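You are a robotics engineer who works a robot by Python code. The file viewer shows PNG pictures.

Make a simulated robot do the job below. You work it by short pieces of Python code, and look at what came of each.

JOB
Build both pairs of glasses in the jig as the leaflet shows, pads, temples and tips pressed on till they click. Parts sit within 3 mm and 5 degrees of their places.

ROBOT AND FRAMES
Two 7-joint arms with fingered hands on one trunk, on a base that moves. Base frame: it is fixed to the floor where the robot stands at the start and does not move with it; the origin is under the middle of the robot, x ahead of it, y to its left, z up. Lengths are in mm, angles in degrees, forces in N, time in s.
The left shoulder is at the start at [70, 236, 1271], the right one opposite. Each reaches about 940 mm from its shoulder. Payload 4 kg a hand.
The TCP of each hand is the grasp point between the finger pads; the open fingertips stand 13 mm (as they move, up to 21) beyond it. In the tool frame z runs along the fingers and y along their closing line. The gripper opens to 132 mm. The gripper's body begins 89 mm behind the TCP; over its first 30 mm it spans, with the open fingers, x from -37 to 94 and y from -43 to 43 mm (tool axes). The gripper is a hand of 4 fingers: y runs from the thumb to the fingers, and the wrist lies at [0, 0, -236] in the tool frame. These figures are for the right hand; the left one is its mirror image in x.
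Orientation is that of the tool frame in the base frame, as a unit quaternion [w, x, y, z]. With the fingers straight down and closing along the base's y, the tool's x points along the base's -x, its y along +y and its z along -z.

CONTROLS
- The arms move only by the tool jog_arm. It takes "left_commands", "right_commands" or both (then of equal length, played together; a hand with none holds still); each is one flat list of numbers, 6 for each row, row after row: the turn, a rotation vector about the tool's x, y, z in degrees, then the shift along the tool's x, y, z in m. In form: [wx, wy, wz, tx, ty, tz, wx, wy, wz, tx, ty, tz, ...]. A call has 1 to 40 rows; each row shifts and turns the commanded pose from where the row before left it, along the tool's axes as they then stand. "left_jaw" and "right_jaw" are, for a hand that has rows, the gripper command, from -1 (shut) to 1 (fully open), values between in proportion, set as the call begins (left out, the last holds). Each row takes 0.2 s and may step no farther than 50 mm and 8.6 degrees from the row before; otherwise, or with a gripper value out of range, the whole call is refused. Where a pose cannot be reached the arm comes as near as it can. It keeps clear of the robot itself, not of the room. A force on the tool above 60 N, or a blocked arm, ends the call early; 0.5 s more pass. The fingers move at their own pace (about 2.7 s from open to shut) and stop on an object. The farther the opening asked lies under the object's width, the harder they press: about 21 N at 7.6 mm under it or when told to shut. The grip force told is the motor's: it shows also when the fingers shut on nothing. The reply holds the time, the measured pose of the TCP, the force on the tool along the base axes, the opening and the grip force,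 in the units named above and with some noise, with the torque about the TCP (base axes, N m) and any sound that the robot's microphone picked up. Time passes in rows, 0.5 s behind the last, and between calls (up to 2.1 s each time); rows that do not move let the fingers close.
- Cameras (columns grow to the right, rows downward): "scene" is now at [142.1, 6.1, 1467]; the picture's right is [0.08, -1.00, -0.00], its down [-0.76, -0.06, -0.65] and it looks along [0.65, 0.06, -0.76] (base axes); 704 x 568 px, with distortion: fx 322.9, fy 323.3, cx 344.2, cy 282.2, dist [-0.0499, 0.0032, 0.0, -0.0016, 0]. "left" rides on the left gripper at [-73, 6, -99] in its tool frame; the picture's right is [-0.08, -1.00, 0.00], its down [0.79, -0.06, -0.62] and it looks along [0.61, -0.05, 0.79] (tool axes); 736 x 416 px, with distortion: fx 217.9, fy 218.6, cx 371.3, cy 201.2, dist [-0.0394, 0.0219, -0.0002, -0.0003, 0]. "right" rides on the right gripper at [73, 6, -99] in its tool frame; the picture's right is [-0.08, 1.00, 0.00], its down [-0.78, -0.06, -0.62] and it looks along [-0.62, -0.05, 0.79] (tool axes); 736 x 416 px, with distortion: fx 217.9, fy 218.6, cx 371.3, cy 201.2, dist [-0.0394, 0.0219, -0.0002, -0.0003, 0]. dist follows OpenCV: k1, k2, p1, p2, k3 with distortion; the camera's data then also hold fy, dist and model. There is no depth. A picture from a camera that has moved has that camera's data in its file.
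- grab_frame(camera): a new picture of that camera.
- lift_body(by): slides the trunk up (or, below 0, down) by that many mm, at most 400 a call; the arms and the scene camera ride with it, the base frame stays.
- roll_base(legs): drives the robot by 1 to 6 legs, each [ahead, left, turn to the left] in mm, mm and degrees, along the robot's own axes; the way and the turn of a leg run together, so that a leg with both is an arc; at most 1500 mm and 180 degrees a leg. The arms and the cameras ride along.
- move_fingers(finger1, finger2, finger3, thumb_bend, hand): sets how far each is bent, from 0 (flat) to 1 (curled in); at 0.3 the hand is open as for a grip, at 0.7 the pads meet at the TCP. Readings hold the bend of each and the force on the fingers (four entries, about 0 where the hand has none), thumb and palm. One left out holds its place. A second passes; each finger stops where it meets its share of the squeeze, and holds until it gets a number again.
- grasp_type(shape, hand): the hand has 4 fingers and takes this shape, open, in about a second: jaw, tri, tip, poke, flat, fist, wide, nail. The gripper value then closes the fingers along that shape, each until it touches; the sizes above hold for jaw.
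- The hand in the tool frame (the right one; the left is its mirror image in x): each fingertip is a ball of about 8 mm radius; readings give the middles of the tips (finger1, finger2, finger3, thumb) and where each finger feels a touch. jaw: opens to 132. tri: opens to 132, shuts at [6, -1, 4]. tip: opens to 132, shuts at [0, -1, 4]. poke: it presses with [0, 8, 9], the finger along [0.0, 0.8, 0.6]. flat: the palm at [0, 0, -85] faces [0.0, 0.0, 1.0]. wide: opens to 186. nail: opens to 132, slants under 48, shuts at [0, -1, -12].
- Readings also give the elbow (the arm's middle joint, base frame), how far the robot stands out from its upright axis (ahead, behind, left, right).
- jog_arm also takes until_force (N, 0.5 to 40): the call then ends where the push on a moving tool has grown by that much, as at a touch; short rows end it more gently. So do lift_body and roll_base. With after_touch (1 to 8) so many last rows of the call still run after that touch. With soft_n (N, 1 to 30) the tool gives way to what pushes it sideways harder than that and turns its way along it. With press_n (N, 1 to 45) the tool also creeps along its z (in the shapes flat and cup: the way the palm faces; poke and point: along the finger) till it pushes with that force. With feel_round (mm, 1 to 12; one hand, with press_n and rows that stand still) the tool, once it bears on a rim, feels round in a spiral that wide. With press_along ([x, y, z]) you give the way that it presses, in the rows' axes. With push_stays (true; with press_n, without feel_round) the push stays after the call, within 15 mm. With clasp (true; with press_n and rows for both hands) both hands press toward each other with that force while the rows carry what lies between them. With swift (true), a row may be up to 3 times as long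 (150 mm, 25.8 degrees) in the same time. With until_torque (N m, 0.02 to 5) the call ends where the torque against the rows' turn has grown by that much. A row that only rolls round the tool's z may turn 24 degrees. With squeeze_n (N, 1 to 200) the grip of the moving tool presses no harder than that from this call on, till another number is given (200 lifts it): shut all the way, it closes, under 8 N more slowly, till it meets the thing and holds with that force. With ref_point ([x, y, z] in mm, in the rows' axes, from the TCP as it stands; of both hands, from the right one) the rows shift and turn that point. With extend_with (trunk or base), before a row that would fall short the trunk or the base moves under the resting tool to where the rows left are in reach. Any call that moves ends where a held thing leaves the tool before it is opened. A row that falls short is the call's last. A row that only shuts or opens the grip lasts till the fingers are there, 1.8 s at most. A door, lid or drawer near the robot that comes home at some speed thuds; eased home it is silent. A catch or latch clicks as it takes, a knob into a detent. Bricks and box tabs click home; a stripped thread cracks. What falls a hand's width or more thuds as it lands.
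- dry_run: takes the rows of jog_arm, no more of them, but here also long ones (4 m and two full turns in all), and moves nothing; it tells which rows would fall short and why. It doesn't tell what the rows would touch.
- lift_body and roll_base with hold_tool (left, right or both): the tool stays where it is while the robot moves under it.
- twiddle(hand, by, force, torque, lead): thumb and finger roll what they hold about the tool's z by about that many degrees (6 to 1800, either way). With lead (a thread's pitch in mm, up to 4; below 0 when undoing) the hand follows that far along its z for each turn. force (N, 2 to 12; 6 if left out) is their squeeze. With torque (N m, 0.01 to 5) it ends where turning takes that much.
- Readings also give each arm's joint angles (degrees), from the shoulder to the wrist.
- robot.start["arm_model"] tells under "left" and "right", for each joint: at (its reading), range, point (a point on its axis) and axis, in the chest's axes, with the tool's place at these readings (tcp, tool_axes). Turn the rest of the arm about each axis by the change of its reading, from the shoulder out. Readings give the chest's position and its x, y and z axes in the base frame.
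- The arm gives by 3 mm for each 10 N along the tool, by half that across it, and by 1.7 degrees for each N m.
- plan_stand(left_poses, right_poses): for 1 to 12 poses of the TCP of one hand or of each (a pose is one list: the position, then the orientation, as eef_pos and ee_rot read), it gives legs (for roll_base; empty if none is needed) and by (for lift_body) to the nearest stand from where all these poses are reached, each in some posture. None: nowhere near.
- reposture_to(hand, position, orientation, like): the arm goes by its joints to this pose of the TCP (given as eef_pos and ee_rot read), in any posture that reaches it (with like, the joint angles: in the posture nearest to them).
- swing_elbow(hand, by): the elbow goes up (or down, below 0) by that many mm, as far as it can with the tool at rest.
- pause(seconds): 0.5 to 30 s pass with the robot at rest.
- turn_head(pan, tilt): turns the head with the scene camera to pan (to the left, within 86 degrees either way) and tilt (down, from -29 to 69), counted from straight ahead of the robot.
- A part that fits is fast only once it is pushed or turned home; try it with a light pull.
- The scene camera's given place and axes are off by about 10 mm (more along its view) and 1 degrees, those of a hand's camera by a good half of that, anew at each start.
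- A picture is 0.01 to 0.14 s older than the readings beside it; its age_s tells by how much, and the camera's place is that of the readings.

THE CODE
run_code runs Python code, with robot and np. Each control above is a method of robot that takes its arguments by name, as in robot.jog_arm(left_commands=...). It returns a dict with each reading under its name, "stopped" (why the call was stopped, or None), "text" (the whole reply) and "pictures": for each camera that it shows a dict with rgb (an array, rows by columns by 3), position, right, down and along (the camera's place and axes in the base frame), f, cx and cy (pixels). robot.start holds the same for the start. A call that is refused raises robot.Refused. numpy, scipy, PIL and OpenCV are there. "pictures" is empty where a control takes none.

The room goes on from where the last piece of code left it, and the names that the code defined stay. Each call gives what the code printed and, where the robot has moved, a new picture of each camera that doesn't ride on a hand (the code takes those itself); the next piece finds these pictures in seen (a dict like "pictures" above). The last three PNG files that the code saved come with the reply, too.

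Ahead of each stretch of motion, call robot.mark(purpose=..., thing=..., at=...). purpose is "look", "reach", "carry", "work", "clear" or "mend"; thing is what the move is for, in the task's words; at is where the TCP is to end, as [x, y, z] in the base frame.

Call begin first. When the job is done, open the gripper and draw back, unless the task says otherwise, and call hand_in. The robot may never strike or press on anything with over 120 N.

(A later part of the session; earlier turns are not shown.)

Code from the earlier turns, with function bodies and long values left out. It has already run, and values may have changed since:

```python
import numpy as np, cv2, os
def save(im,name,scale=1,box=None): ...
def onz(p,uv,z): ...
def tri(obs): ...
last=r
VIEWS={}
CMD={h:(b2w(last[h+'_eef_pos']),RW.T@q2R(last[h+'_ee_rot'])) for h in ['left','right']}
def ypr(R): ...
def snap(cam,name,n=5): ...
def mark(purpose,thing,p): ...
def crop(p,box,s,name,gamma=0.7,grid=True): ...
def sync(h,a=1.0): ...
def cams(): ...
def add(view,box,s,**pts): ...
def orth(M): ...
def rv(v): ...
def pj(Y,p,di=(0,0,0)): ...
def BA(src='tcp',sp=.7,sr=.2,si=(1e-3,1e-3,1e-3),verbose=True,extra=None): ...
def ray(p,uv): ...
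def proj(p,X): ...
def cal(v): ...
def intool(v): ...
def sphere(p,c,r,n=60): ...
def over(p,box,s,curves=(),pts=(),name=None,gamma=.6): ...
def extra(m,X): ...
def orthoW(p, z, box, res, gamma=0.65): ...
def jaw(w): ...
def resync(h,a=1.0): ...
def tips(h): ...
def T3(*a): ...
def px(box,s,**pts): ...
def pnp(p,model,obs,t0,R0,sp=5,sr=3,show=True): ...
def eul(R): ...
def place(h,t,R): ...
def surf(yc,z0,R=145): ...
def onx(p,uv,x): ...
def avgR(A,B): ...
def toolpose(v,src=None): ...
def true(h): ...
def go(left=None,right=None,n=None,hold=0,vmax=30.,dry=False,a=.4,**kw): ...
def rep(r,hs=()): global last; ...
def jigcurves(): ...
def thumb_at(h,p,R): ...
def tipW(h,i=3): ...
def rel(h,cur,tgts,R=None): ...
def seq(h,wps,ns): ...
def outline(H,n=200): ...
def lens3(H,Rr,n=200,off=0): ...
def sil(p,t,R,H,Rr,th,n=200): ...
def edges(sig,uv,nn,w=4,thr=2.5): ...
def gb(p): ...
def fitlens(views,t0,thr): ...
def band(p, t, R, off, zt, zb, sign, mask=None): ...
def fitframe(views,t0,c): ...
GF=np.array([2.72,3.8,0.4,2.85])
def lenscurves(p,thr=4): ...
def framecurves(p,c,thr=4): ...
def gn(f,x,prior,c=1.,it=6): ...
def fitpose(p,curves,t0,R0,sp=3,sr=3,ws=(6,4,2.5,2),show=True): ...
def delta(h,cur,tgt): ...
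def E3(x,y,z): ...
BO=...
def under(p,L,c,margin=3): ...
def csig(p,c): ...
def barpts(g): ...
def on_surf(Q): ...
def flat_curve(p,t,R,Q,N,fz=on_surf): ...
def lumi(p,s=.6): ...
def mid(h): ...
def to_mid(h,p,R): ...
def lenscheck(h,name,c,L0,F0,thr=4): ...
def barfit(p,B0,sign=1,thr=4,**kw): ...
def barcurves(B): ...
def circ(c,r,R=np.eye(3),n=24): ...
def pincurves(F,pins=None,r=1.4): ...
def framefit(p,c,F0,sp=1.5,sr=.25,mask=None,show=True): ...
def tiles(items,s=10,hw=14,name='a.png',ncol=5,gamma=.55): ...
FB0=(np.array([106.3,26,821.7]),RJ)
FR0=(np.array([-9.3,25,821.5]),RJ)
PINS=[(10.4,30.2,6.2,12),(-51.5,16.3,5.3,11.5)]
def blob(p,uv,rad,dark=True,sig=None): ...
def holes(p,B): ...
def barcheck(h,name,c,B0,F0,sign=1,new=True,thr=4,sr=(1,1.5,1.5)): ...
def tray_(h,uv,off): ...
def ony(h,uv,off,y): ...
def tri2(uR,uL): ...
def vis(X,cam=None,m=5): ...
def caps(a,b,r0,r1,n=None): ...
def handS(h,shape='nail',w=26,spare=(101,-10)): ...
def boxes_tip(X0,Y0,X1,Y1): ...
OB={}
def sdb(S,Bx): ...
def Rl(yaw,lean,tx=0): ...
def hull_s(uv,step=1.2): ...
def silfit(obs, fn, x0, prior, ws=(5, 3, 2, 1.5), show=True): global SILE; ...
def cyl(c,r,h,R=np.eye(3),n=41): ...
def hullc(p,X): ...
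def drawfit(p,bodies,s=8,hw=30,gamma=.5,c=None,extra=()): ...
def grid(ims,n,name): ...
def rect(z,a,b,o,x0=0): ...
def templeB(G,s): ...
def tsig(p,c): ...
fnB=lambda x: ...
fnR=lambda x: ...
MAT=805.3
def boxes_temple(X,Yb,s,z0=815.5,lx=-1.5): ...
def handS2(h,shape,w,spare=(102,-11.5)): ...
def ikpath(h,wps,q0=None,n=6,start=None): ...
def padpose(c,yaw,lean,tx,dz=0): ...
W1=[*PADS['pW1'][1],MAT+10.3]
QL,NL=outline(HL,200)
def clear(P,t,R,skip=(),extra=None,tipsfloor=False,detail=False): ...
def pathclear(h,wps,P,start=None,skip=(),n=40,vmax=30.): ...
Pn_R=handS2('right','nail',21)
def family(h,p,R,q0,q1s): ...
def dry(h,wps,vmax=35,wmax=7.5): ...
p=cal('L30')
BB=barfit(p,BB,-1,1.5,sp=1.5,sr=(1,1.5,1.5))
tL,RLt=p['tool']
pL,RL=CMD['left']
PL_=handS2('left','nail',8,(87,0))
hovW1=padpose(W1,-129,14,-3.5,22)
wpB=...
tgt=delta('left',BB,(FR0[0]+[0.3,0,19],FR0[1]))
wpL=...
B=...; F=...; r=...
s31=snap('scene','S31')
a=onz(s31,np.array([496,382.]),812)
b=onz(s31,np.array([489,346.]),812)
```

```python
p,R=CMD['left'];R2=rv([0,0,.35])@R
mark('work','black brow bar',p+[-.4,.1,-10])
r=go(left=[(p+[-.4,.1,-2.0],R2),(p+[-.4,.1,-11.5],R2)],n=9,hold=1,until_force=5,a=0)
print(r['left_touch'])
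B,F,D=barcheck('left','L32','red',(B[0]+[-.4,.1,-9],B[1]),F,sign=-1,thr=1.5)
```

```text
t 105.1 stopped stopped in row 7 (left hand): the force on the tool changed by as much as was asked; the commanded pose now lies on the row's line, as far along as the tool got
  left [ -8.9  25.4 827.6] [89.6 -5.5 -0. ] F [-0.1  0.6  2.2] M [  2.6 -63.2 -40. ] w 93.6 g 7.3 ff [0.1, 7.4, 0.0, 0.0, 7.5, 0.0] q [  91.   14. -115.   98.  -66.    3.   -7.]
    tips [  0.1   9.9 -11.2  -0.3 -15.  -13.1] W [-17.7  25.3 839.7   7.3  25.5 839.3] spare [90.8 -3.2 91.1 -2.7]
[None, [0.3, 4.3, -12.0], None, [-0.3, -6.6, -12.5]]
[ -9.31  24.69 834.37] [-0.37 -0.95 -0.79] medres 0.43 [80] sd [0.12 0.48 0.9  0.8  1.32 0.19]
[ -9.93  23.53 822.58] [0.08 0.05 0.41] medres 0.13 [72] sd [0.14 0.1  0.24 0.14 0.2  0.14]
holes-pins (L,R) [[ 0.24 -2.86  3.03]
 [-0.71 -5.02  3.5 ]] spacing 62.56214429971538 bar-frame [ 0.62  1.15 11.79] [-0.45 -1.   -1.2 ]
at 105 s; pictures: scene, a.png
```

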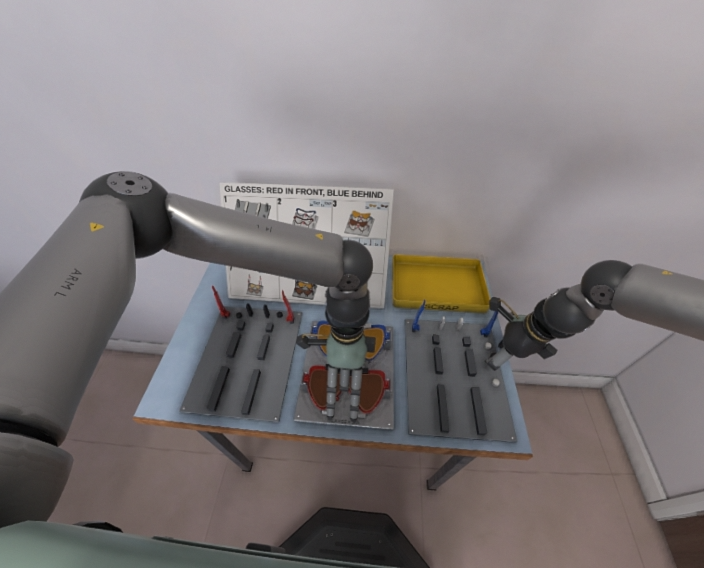

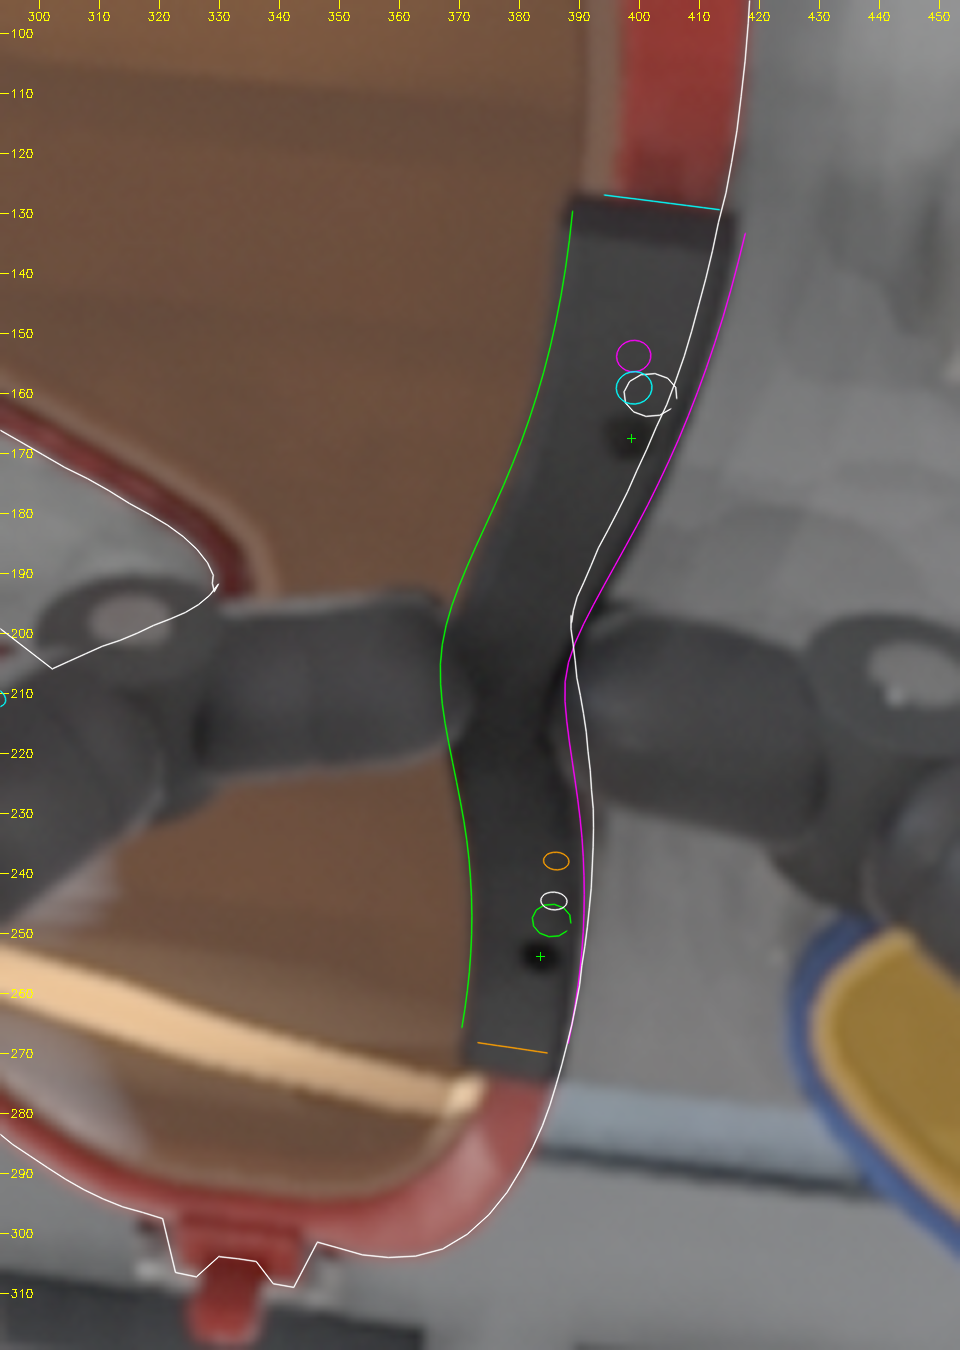

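```python
p31=cal('L31');p32=cal('L32');print(p31['position'],p32['position'])
B31=barfit(p31,(np.array([-9.42,25.62,840.15]),np.eye(3)),-1,1.5,sp=1.5,sr=(1,1.5,1.5))
t1,R1=p31['tool'];t2,R2_=p32['tool']
B0=(t2+R2_@R1.T@(B31[0]-t1)+[-.5,-.8,1],R2_@R1.T@B31[1])
B,F,D=barcheck('left','L32','red',B0,F,sign=-1,thr=1.5,new=False)
save(np.hstack([crop(VIEWS[v],(350,115,430,290),7,None,gamma=.35) for v in ['L31','L32']]),'b.png')
```

```text
[ -7.1 101.3 931.6] [ -7.   99.9 929.4]
[ -9.43  25.59 840.15] [0.13 0.13 0.13] medres 0.4 [101] sd [0.11 0.56 0.74 0.55 1.23 0.17]
[ -9.83  23.05 838.24] [ 0.32 -0.22 -0.16] medres 0.29 [96] sd [0.11 0.54 0.67 0.49 1.17 0.17]
[ -9.93  23.53 822.6 ] [0.09 0.05 0.39] medres 0.12 [72] sd [0.14 0.1  0.24 0.14 0.2  0.14]
holes-pins (L,R) [[-0.11 -0.65  7.11]
 [-0.97 -0.87  6.88]] spacing 60.62378554944612 bar-frame [ 0.1  -0.47 15.65] [ 0.22 -0.27 -0.55]
at 105 s; pictures: a.png, b.png
```

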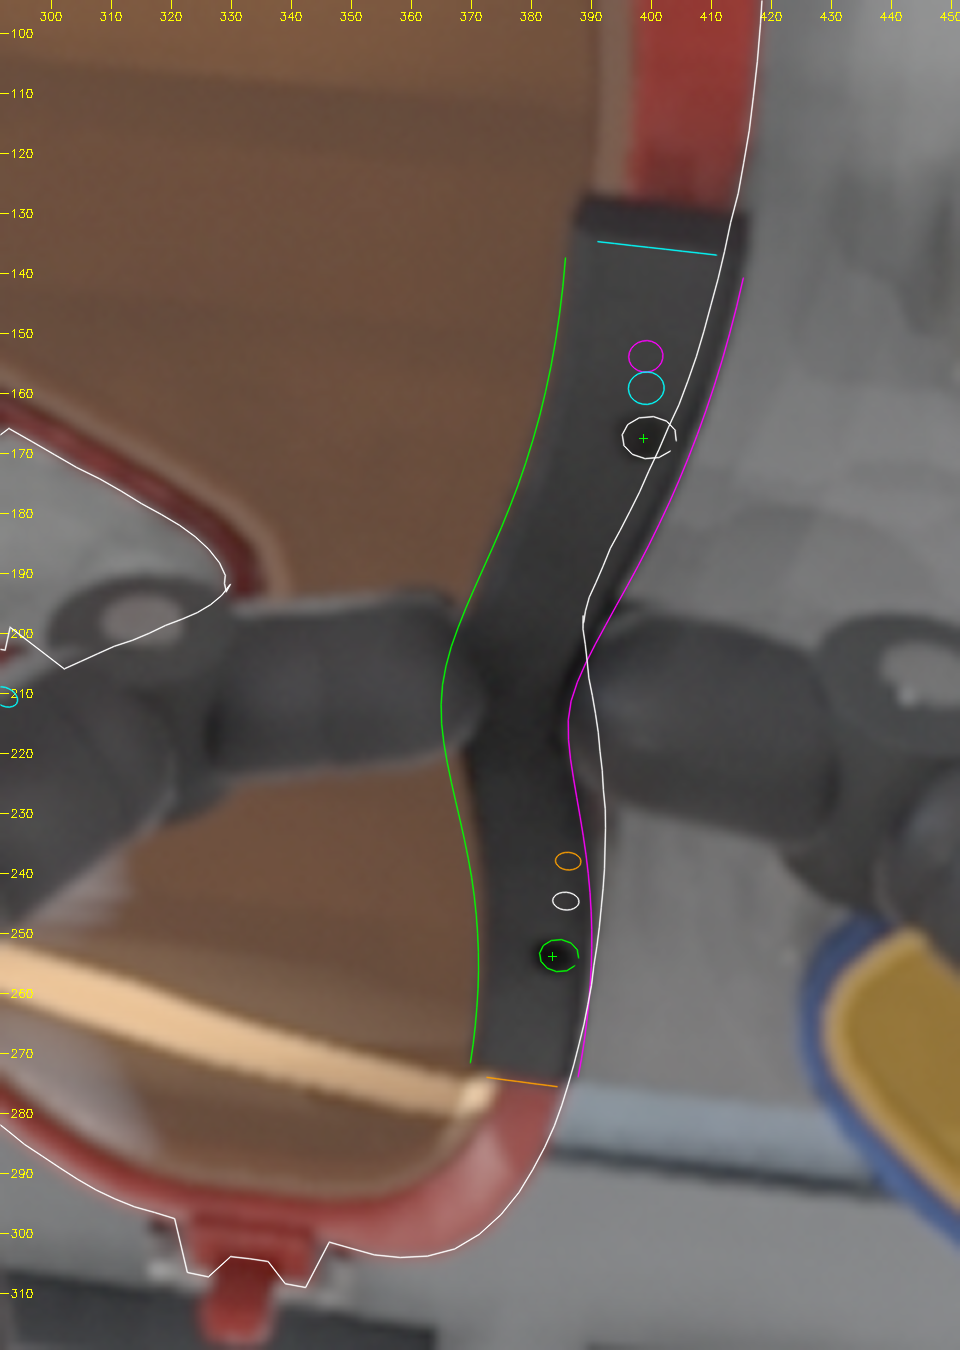

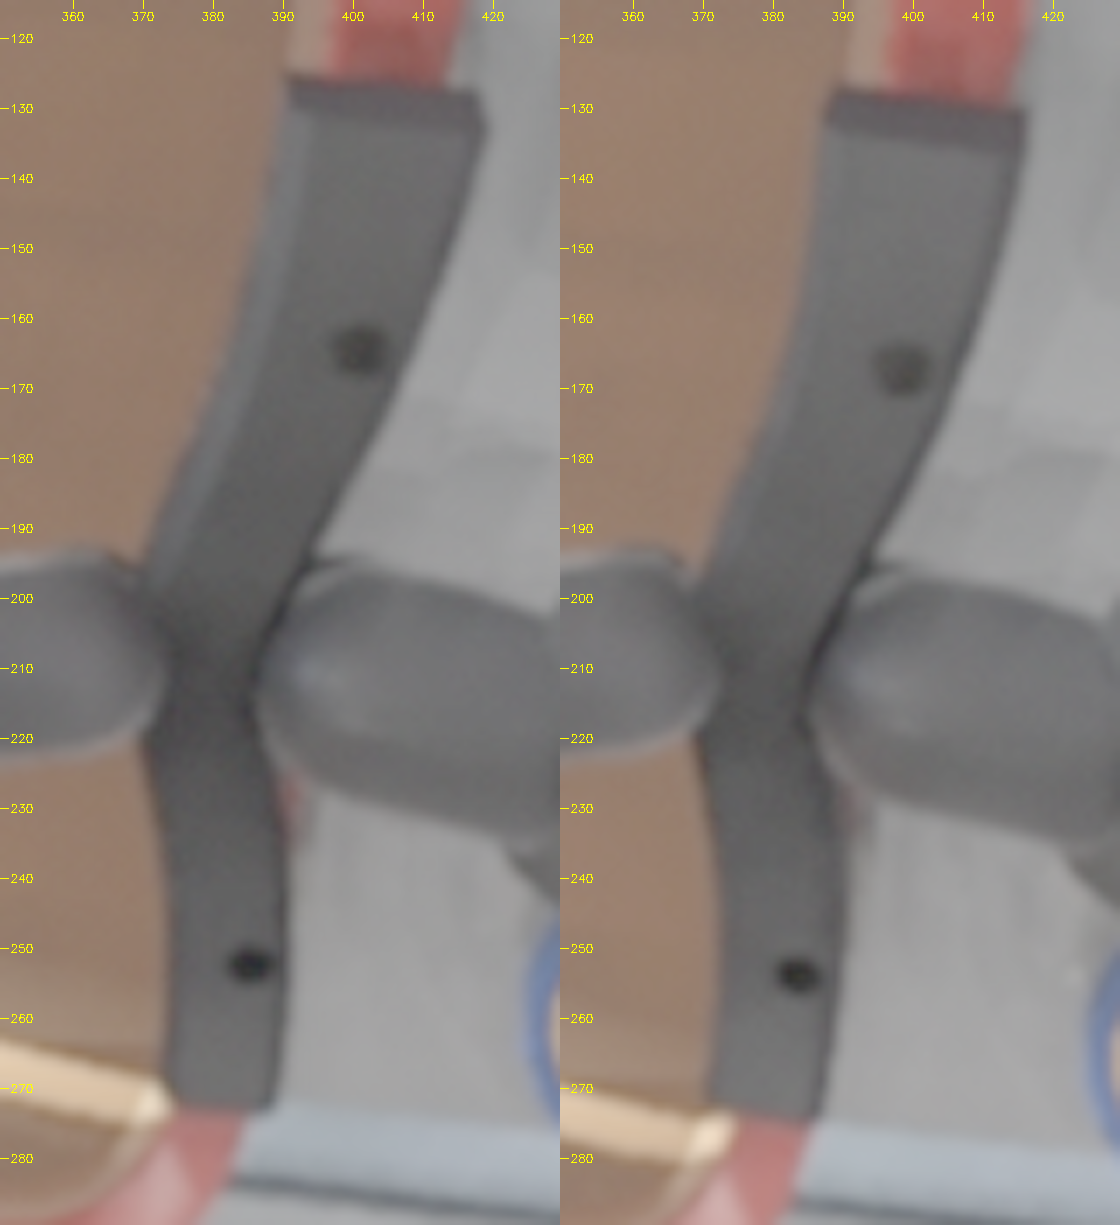

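```python
crop(VIEWS['L32'],(0,0,736,416),2,'a.png',gamma=.55)
p=cal('L32');Fb=framefit(p,'blue',FB0,mask=~((QL[:,0]>-5)&(np.abs(QL[:,1])<58)))
over(p,np.array((420,60,680,330)),5,pincurves(Fb)+[band(p,*Fb,BO,GF[3],-GF[2],1)[2]],[],name='b.png')
for v in ['R27','R28','R30']:
    q=cal(v);print(v,[blob(q,u,7) for u in ([(343,164),(359,256)] if v!='R30' else [(342,152),(357,242)])])
print(PINS)
```

```text
[106.96  23.98 822.8 ] [-0.03  0.    0.33] medres 0.26 [72] sd [0.18 0.25 0.37 0.22 0.22 0.13]
R27 [array([341.9, 164.4]), array([358.2, 256. ])]
R28 [array([342.6, 164.9]), array([359.4, 256.6])]
R30 [array([341.9, 152.6]), array([357.4, 242.2])]
[(10.4, 30.2, 6.2, 12), (-51.5, 16.3, 5.3, 11.5)]
at 105 s; pictures: a.png, b.png
```

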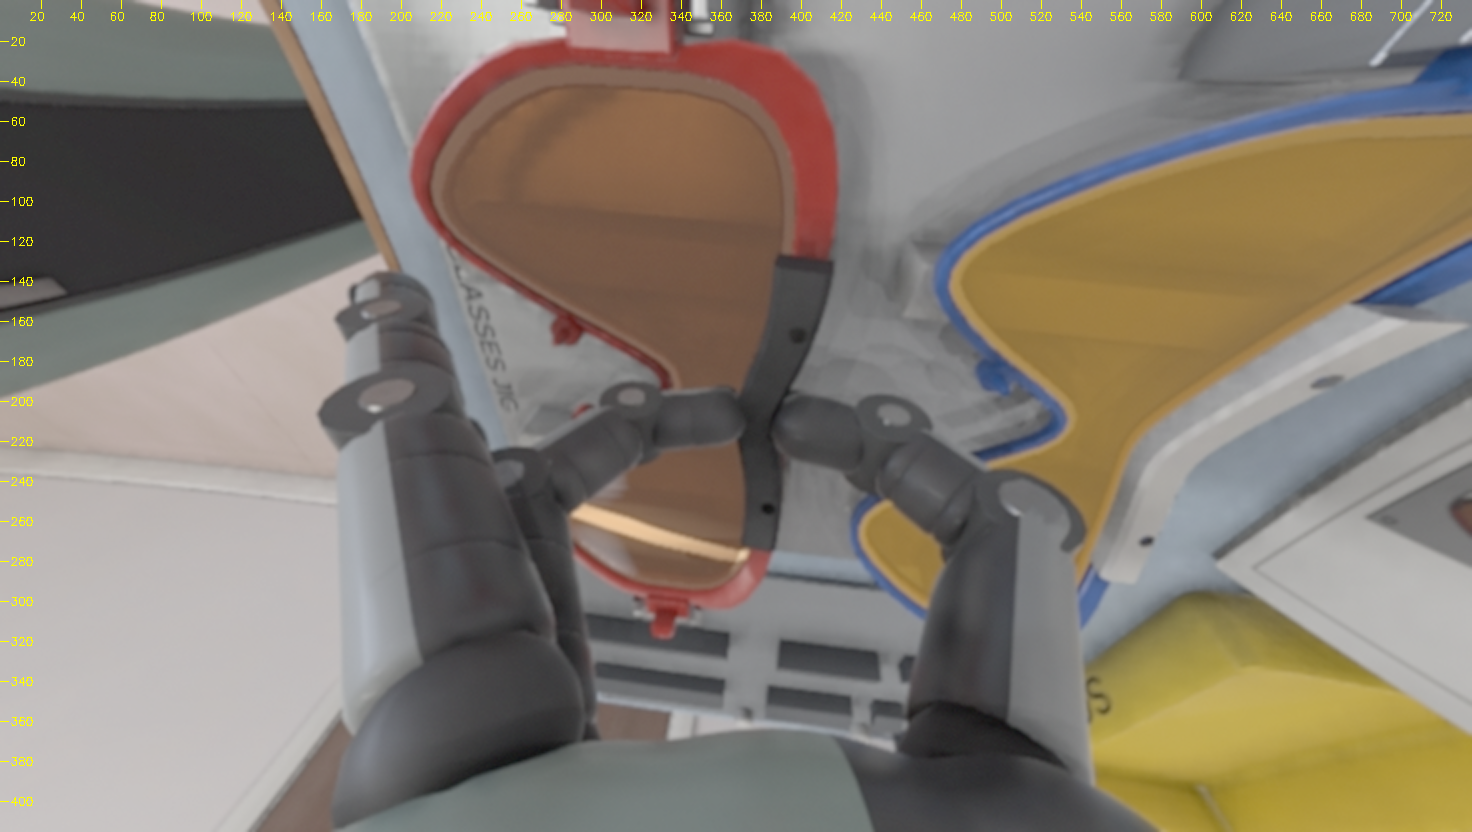

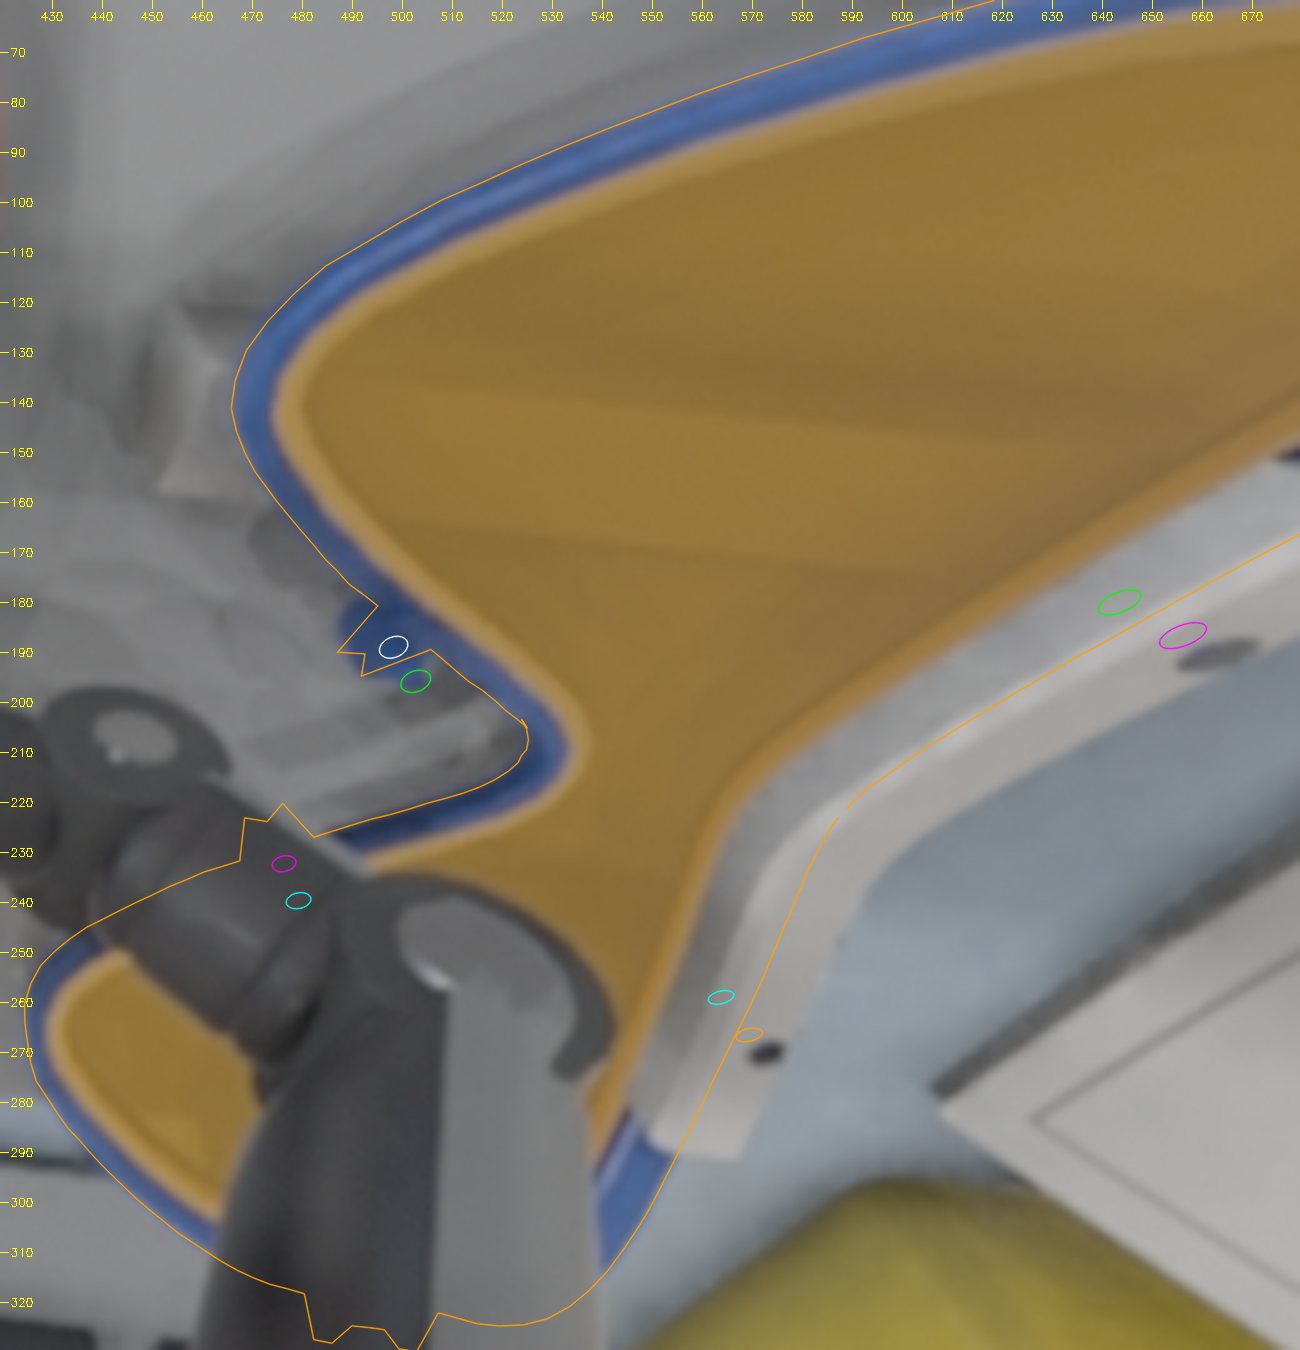

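```python
def inframe(p,Fm):
    q=dict(p);q['position']=Fm[1].T@(p['position']-Fm[0])
    for k in ['right','down','along']: q[k]=Fm[1].T@p[k]
    return q
mk_=~((QL[:,0]>-5)&(np.abs(QL[:,1])<58))
qR=inframe(cal('R30'),framefit(cal('R30'),'blue',FB0,mask=mk_));qL=inframe(cal('L32'),Fb)
print(tri([(qR,np.array([341.9,152.6])),(qL,blob(qL,(573,270.3),6))]))
print(tri([(qR,np.array([357.4,242.2])),(qL,np.array([663.2,190.6]))]))
print('R end top inner',tri([(qR,np.array([353,117.])),(qL,np.array([549.5,288.]))]),'R end top outer',tri([(qR,np.array([323.5,120.5])),(qL,np.array([567.5,291.]))]))
print('R end bottom inner',tri([(qR,np.array([352.3,112.5])),(qL,np.array([545.5,280.5]))]))
save(np.hstack([crop(VIEWS['L32'],(660,130,736,200),10,None,gamma=.7),crop(VIEWS['L32'],(520,245,596,315),10,None,gamma=.7)]),'a.png')
crop(VIEWS['R30'],(310,100,380,170),10,'b.png',gamma=.7)
```

```text
[106.21  25.36 821.6 ] [-0.04 -0.05  0.22] medres 0.2 [75] sd [0.13 0.12 0.24 0.15 0.21 0.14]
(array([ 10.3, -29.8,  15.1]), [array([-0.1,  0.1]), array([-0.2, -0. ])])
(array([10.3, 30.1, 15. ]), [array([-0.1,  0.1]), array([-0.4,  0. ])])
R end top inner (array([  3.3, -45.8,  18.5]), [array([ 0., -0.]), array([ 0., -0.])]) R end top outer (array([ 14.9, -46. ,  18.8]), [array([ 0.3, -0.4]), array([0.4, 0. ])])
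R end bottom inner (array([  3.5, -45.9,  12.9]), [array([-0.4,  0.4]), array([-0.4,  0. ])])
at 105 s; pictures: a.png, b.png
```

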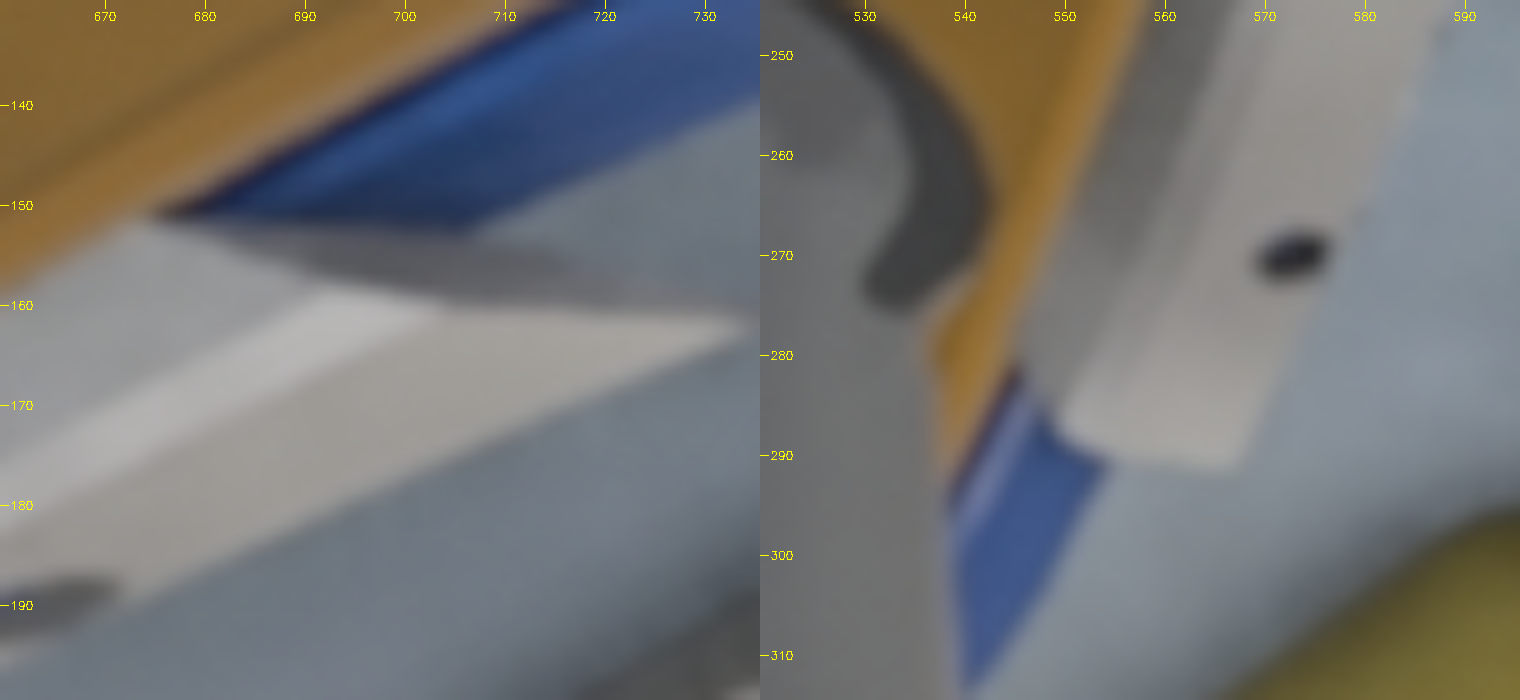

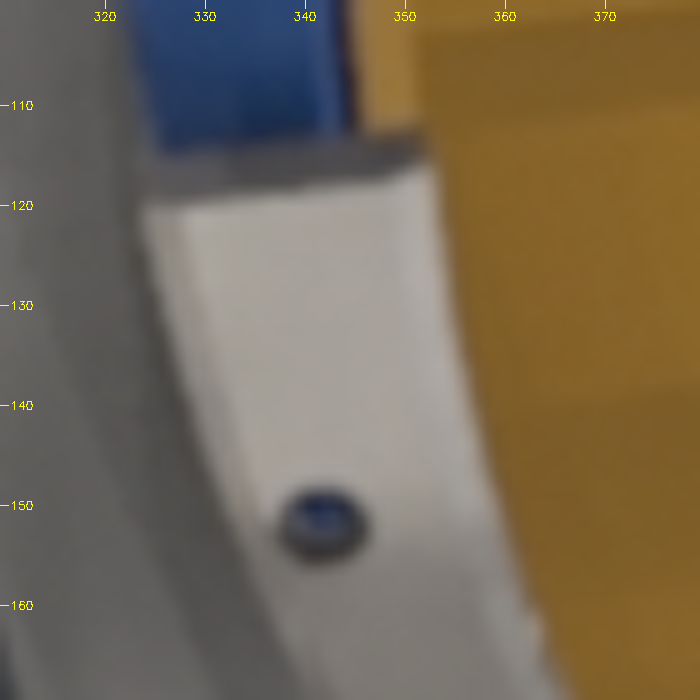

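```python
q32=inframe(cal('L32'),F);F31=framefit(cal('L31'),'red',FR0,mask=mk_);q31=inframe(cal('L31'),F31);print(q31['position'],q32['position'])
u32=[blob(q32,u,7) for u in [(398.7,167.5),(383.5,254)]];u31=[blob(q31,u,7) for u in [(401.3,164.5),(385.4,252.3)]];print(u31,u32)
with np.printoptions(precision=2):
    for z in [19,20,20.5,21,21.5,22]:
        H=np.array([onz(q32,u,z) for u in u32]);print('L32',z,H[:,:2]-[[10.3,30.0],[10.3,-30.0]],np.linalg.norm(H[0]-H[1]).round(2))
    for z in [22,23,24,25]:
        H=np.array([onz(q31,u,z) for u in u31]);print('L31',z,(H[:,:2]-[[10.3,30.0],[10.3,-30.0]]).ravel(),np.linalg.norm(H[0]-H[1]).round(2))
    for z in [13,14,15,16]:
        H=np.array([onz(qR,np.array(u),z) for u in [(357.4,242.2),(341.9,152.6)]]);print('R30',z,(H[:,:2]-[[10.3,30.0],[10.3,-30.0]]).ravel(),np.linalg.norm(H[0]-H[1]).round(2))
# pins of the red frame as the left camera saw them before
for v in ['L20','L22','L25']:
    p=cal(v);Fv=framefit(p,'red',FR0);print(v,inframe(p,Fv)['position'])
    globals()['F_'+v]=Fv
tiles([(cal(v),globals()['F_'+v][0]+globals()['F_'+v][1]@[10.4,s_*30.2,9],pincurves(globals()['F_'+v],PINS[:1])) for v in ['L20','L22','L25'] for s_ in [1,-1]],s=14,hw=14,ncol=4,name='a.png')
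```

```text
[-10.07  25.5  821.57] [0.04 0.01 0.41] medres 0.19 [73] sd [0.14 0.1  0.25 0.15 0.2  0.14]
[  3.5  75.8 109.9] [  3.3  76.6 106.7]
[array([401.2, 164.8]), array([385.6, 252.3])] [array([398.8, 167.6]), array([383.6, 253.9])]
L32 19 [[-0.01 -0.49]
 [-0.87 -0.9 ]] 60.41
L32 20 [[-0.09  0.04]
 [-0.94  0.32]] 59.72
L32 20.5 [[-0.13  0.31]
 [-0.97  0.94]] 59.38
L32 21 [[-0.17  0.58]
 [-1.01  1.55]] 59.04
L32 21.5 [[-0.21  0.85]
 [-1.04  2.16]] 58.69
L32 22 [[-0.25  1.12]
 [-1.08  2.78]] 58.35
L31 22 [ 0.83  0.22  0.19 -0.18] 60.41
L31 23 [0.75 0.74 0.11 1.02] 59.73
L31 24 [0.66 1.26 0.03 2.23] 59.04
L31 25 [ 0.57  1.78 -0.05  3.43] 58.35
R30 13 [0.1  2.16 0.09 1.1 ] 61.06
R30 14 [0.05 1.08 0.03 0.66] 60.42
R30 15 [-0.01 -0.01 -0.02  0.22] 59.77
R30 16 [-0.06 -1.1  -0.08 -0.23] 59.13
[ -9.52  25.07 822.11] [-0.03  0.05  0.34] medres 0.19 [74] sd [0.14 0.17 0.42 0.23 0.23 0.14]
L20 [-18.8  74.2 129.2]
[ -8.58  24.32 821.49] [-0.02  0.13  0.26] medres 0.24 [89] sd [0.11 0.14 0.26 0.19 0.22 0.12]
L22 [-20.7  73.5 120.7]
[ -9.11  25.2  822.36] [-0.03  0.09  0.33] medres 0.17 [124] sd [0.09 0.11 0.22 0.16 0.22 0.11]
L25 [-22.   74.3 142.9]
at 105 s; pictures: a.png
```

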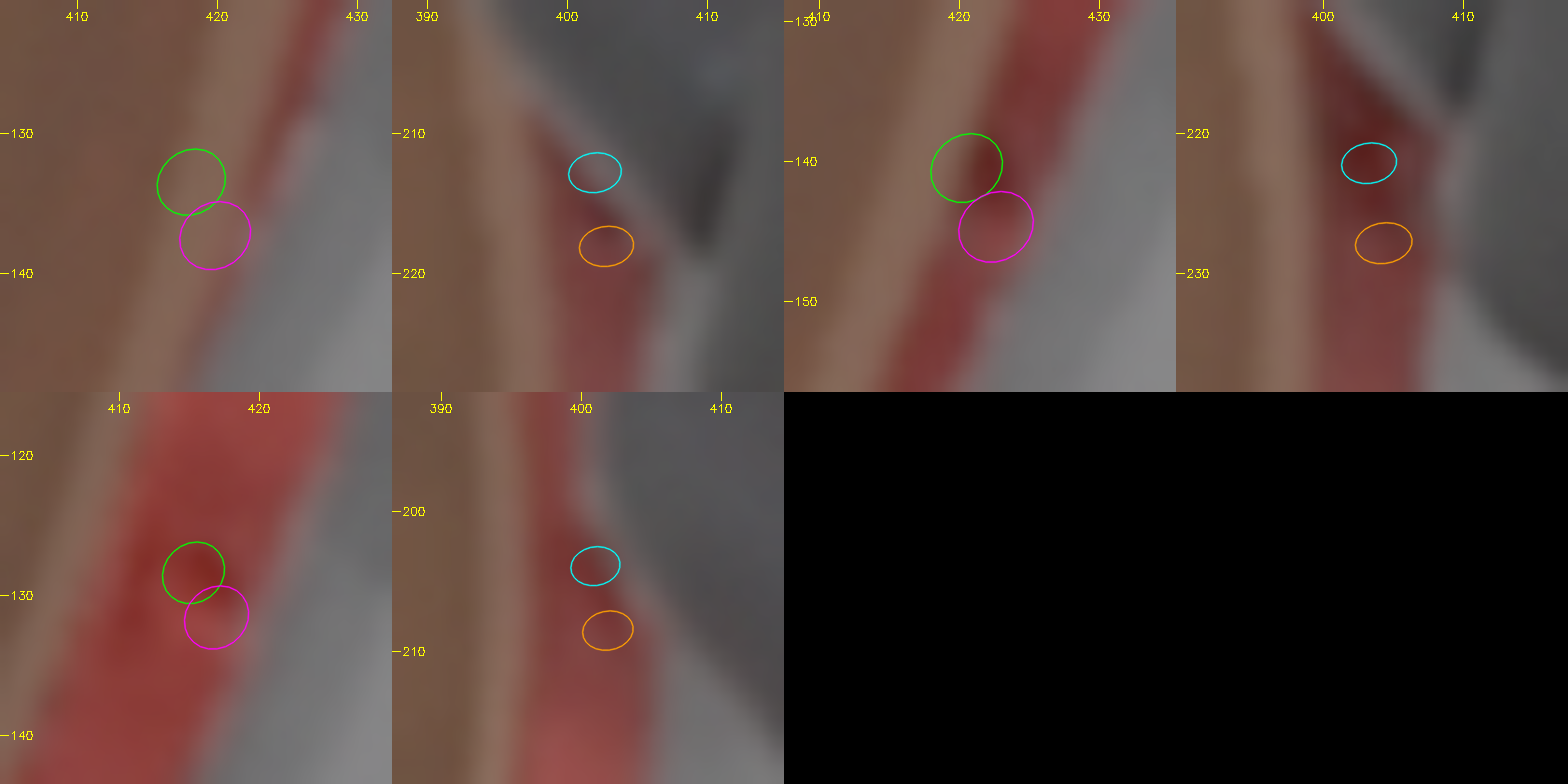

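```python
p,R=CMD['left'];R2=rv([0,0,.9])@R
mark('work','black brow bar',p+[.4,-.6,-5])
r=go(left=(p+[.4,-.6,0],R2),n=3,hold=5,press_n=6)
print(r['left_touch'])
snap('left','L33');p33=cal('L33');F33=framefit(p33,'red',F,mask=mk_);q33=inframe(p33,F33);print(q33['position'])
u33=[blob(q33,u,7) for u in u32];print(u33)
with np.printoptions(precision=2):
    for z in [15,16,18,20]:
        H=np.array([onz(q33,u,z) for u in u33]);print(z,(H[:,:2]-[[10.3,30.0],[10.3,-30.0]]).ravel(),np.linalg.norm(H[0]-H[1]).round(2))
save(np.hstack([crop(VIEWS[v],(350,115,430,290),7,None,gamma=.35) for v in ['L32','L33']]),'b.png')
```

```text
t 107.1 stopped None
  >> heard: snap
  left [ -8.9  25.1 821.3] [90.6 -5.5 -0.1] F [ 1.  -1.   3.7] M [ 48.  -13.8   0. ] w 93.8 g 7.2 ff [0.0, 7.3, 0.0, 0.0, 7.5, 0.0] q [  90.   14. -115.   97.  -66.    2.   -7.]
    tips [ -0.1   9.4 -11.7  -0.3 -15.  -13.1] W [-17.2  25.1 833.9   7.3  25.6 832.9] spare [90.8 -3.2 91.1 -2.7]
[None, [0.1, 4.1, -12.4], None, [-0.4, -7.5, -11.8]]
[ -9.85  24.4  821.48] [0.12 0.03 0.51] medres 0.14 [69] sd [0.13 0.1  0.23 0.14 0.2  0.14]
[  2.1  75.4 101.5]
[array([400.7, 168. ]), array([384.3, 254.6])]
15 [ 0.22 -0.89 -0.03 -0.94] 60.05
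16 [ 0.12 -0.35 -0.13  0.29] 59.36
18 [-0.07  0.72 -0.31  2.75] 57.97
20 [-0.27  1.79 -0.5   5.21] 56.58
at 107 s; pictures: scene, b.png
```

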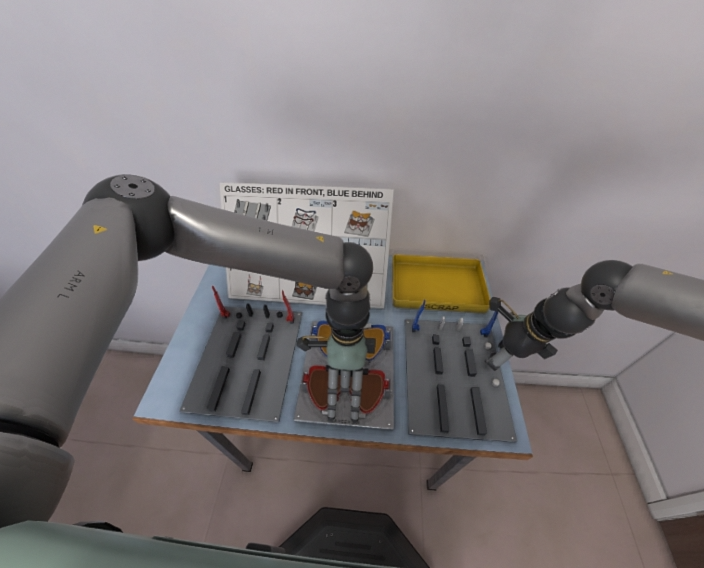

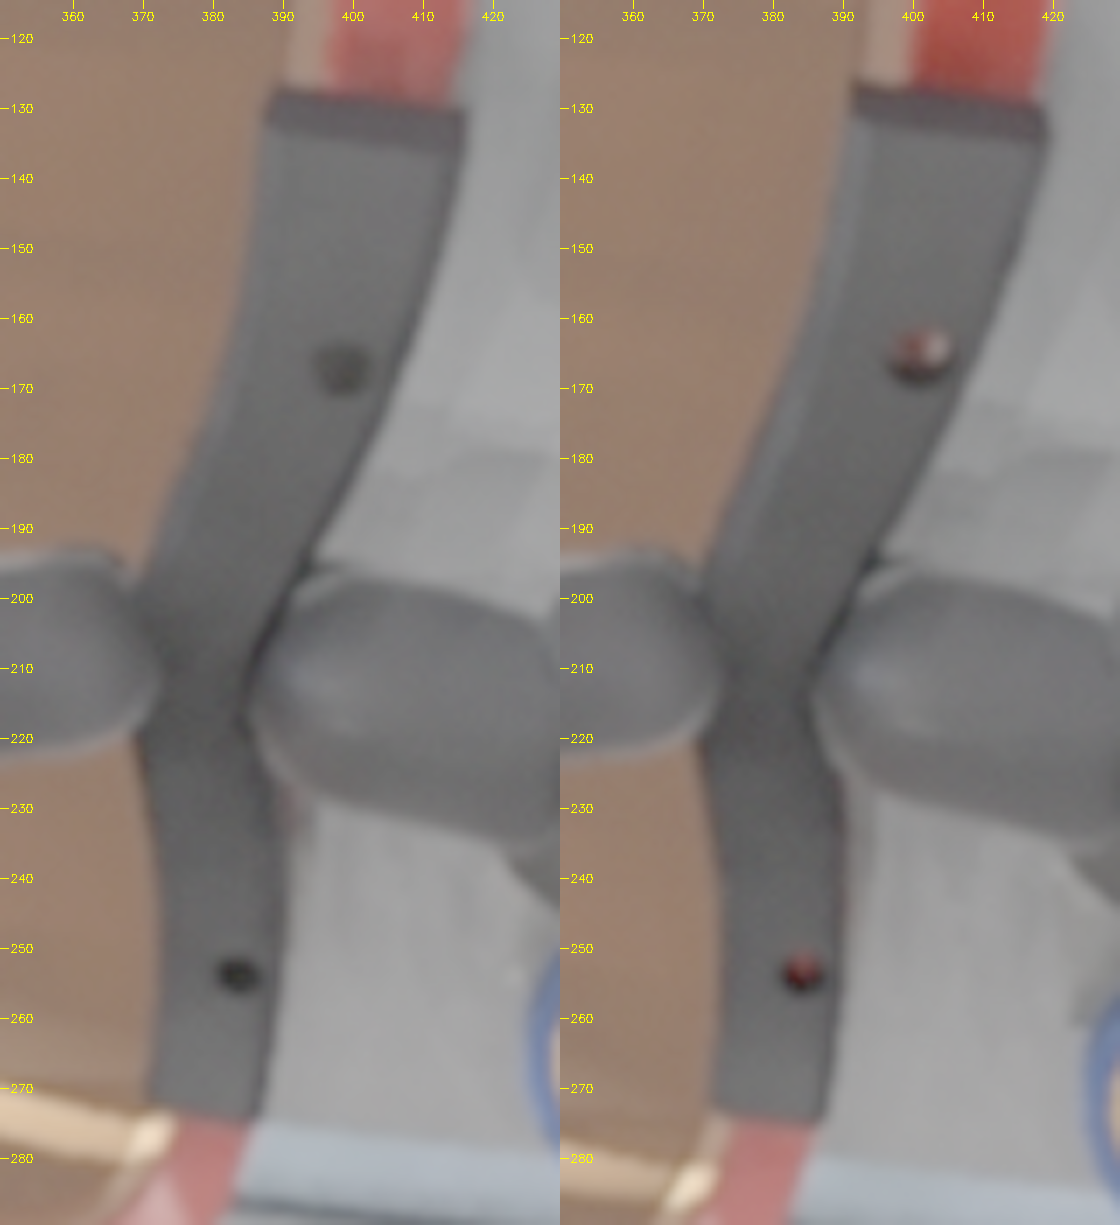

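```python
pR31=cal('R31');xw=silfit([(pR31,lumi(pR31),3,None)]+[(p,lumi(p),3,None) for p in [cal('R2b'),cal('R20')]],lambda x:[np.array(circ([x[0],x[1],x[2]],x[3],n=41)[:-1])],[102,-300.7,813.8,7.5],[3,3,1,.3],ws=(3,2,1.5))
def padOB(x,y): return [[x-7.5,x+7.5,y-3.1,y+3.1,800,814],[x-3.1,x+3.1,y-7.5,y+7.5,800,814],[x-5.8,x+5.8,y-5.8,y+5.8,800,814]]
OB['pW1']=padOB(15,-303)
# tray block and rail seen now
print('block',[T3(('R31',a),('R20',b))[0] for a,b in [((356.5,68.5),(330.5,104)),((330,97),(363,102))]])
print('rail',[T3(('R31',a),('R20',b))[0] for a,b in [((306,124),(393,107)),((285.5,101.5),(394,131))]])
for yaw in [-140,-136,-132,-128]:
    print(yaw,[(lean,[c for c in clear(Pn_R,*padpose([102.2,-300.8,MAT+10.3],yaw,lean,-4),skip=['pW2','mat'],detail=True)[:2]]) for lean in [17,20,23]])
B2=[148.5,213.8,MAT+10.3];B1=[136.6,317.3,MAT+10.3]
Pn_L=handS2('left','nail',21)
def along(pose,d,f=1.):
    a=-pose[1][:,2]*f+np.array([0,0,1-f]);return (pose[0]+a/a[2]*d,pose[1])
g2=padpose(B2,113,19,-4.5)
for f in [0,.5,1]:
    print(f,[ (d,)+clear(Pn_L,*along(g2,d,f),skip=['pB2','mat']) for d in [0,10,20,35,50,70,90,120]])
g1=padpose(B1,65,-18,-4.5)
for f in [0,.5,1]:
    print(f,[ (d,)+clear(Pn_L,*along(g1,d,f),skip=['pB1','mat']) for d in [0,10,20,35,50,70,90,120]])
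```

```text
[ 102.98 -300.78  813.03    7.76] medres 0.27 [57, 65, 49] sd [0.08 0.09 0.16 0.06]
block [array([ 120.2, -256.7,  800.7]), array([  99.9, -257.2,  805.4])]
rail [array([  84.6, -259.8,  829.8]), array([  83.9, -245.6,  823.3])]
-140 [(17, [(0.2, 'trayB', 'thumb'), (9.2, 'tBlueR', 'palm')]), (20, [(0.5, 'trayB', 'thumb'), (6.3, 'tBlueR', 'cam')]), (23, [(0.9, 'trayB', 'thumb'), (3.2, 'tBlueR', 'cam')])]
-136 [(17, [(2.3, 'trayB', 'thumb'), (7.9, 'tBlueR', 'tipF')]), (20, [(2.7, 'trayB', 'thumb'), (7.8, 'tBlueR', 'tipF')]), (23, [(3.1, 'trayB', 'thumb'), (5.2, 'tBlueR', 'cam')])]
-132 [(17, [(4.5, 'trayB', 'thumb'), (6.5, 'tBlueR', 'tipF')]), (20, [(5.0, 'trayB', 'thumb'), (6.5, 'tBlueR', 'tipF')]), (23, [(5.5, 'trayB', 'thumb'), (6.4, 'tBlueR', 'tipF')])]
-128 [(17, [(1.8, 'scrap', 'spare'), (5.0, 'tBlueR', 'tipF')]), (20, [(2.7, 'scrap', 'spare'), (5.0, 'tBlueR', 'tipF')]), (23, [(3.7, 'scrap', 'spare'), (5.1, 'tBlueR', 'tipF')])]
0 [(0, 5.5, 'tRedR', 'tipF'), (10, 6.7, 'tRedR', 'tipF'), (20, 8.3, 'tRedR', 'spare'), (35, 10.0, 'tRedR', 'spare'), (50, 11.6, 'tRedR', 'spare'), (70, 11.1, 'tRedR', 'tipF'), (90, 11.0, 'tRedR', 'tipF'), (120, 14.4, 'tRedR', 'tipF')]
0.5 [(0, 5.5, 'tRedR', 'tipF'), (10, 8.3, 'tRedR', 'tipF'), (20, 11.0, 'tRedR', 'spare'), (35, 11.0, 'eB2', 'tipT'), (50, 15.6, 'eB2', 'tipT'), (70, 22.8, 'tRedL', 'cam'), (90, 26.1, 'tRedR', 'tipF'), (120, 34.0, 'tRedR', 'tipF')]
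1 [(0, 5.5, 'tRedR', 'tipF'), (10, 9.0, 'trayR', 'tipF'), (20, 9.0, 'eB2', 'tipT'), (35, 6.8, 'eB2', 'tipT'), (50, 11.9, 'eB2', 'tipT'), (70, 19.3, 'tRedL', 'cam'), (90, 33.8, 'tRedL', 'cam'), (120, 55.4, 'tRedR', 'tipF')]
0 [(0, 6.6, 'trayR', 'tipF'), (10, 7.6, 'eB1', 'tipT'), (20, 7.6, 'eB1', 'tipT'), (35, 9.4, 'eB1', 'tipT'), (50, 15.4, 'tRedL', 'tipF'), (70, 14.0, 'tRedL', 'tipF'), (90, 13.2, 'tRedL', 'tipF'), (120, 16.3, 'tRedL', 'tipF')]
0.5 [(0, 6.6, 'trayR', 'tipF'), (10, 6.1, 'eB1', 'tipT'), (20, 4.5, 'eB1', 'tipT'), (35, 4.5, 'eB1', 'tipT'), (50, 10.0, 'eB1', 'tipT'), (70, 25.3, 'tRedL', 'tipF'), (90, 27.7, 'tRedL', 'tipF'), (120, 34.9, 'tRedL', 'tipF')]
1 [(0, 6.6, 'trayR', 'tipF'), (10, 4.4, 'eB1', 'tipT'), (20, 1.3, 'eB1', 'tipT'), (35, -1.0, 'eB1', 'tipT'), (50, 6.4, 'eB1', 'tipT'), (70, 26.0, 'eB1', 'tipT'), (90, 43.0, 'tRedL', 'tipF'), (120, 55.2, 'tRedL', 'tipF')]
at 107 s; pictures: none, as the robot has not moved
```

```python
print('scrap corner',onz(pR31,np.array([551,42.]),801),onz(pR31,np.array([533,0.]),801),onz(pR31,np.array([640,10.]),840))
crop(VIEWS['R31'],(200,30,380,210),5,'a.png',gamma=.6)
save(np.hstack([crop(VIEWS['R20'],(320,85,420,150),7,None,gamma=.5),crop(VIEWS['R10'],(250,85,350,150),7,None,gamma=.5)]),'b.png')
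save(np.vstack([crop(VIEWS['L29'],(190,90,440,170),5,None,gamma=.5),crop(VIEWS['L26'],(190,80,440,160),5,None,gamma=.5)]),'c.png')
```

```text
scrap corner [ 206.7 -320.3  801. ] [ 207.1 -297.1  801. ] [ 205.2 -320.5  840. ]
at 107 s; pictures: a.png, b.png, c.png
```

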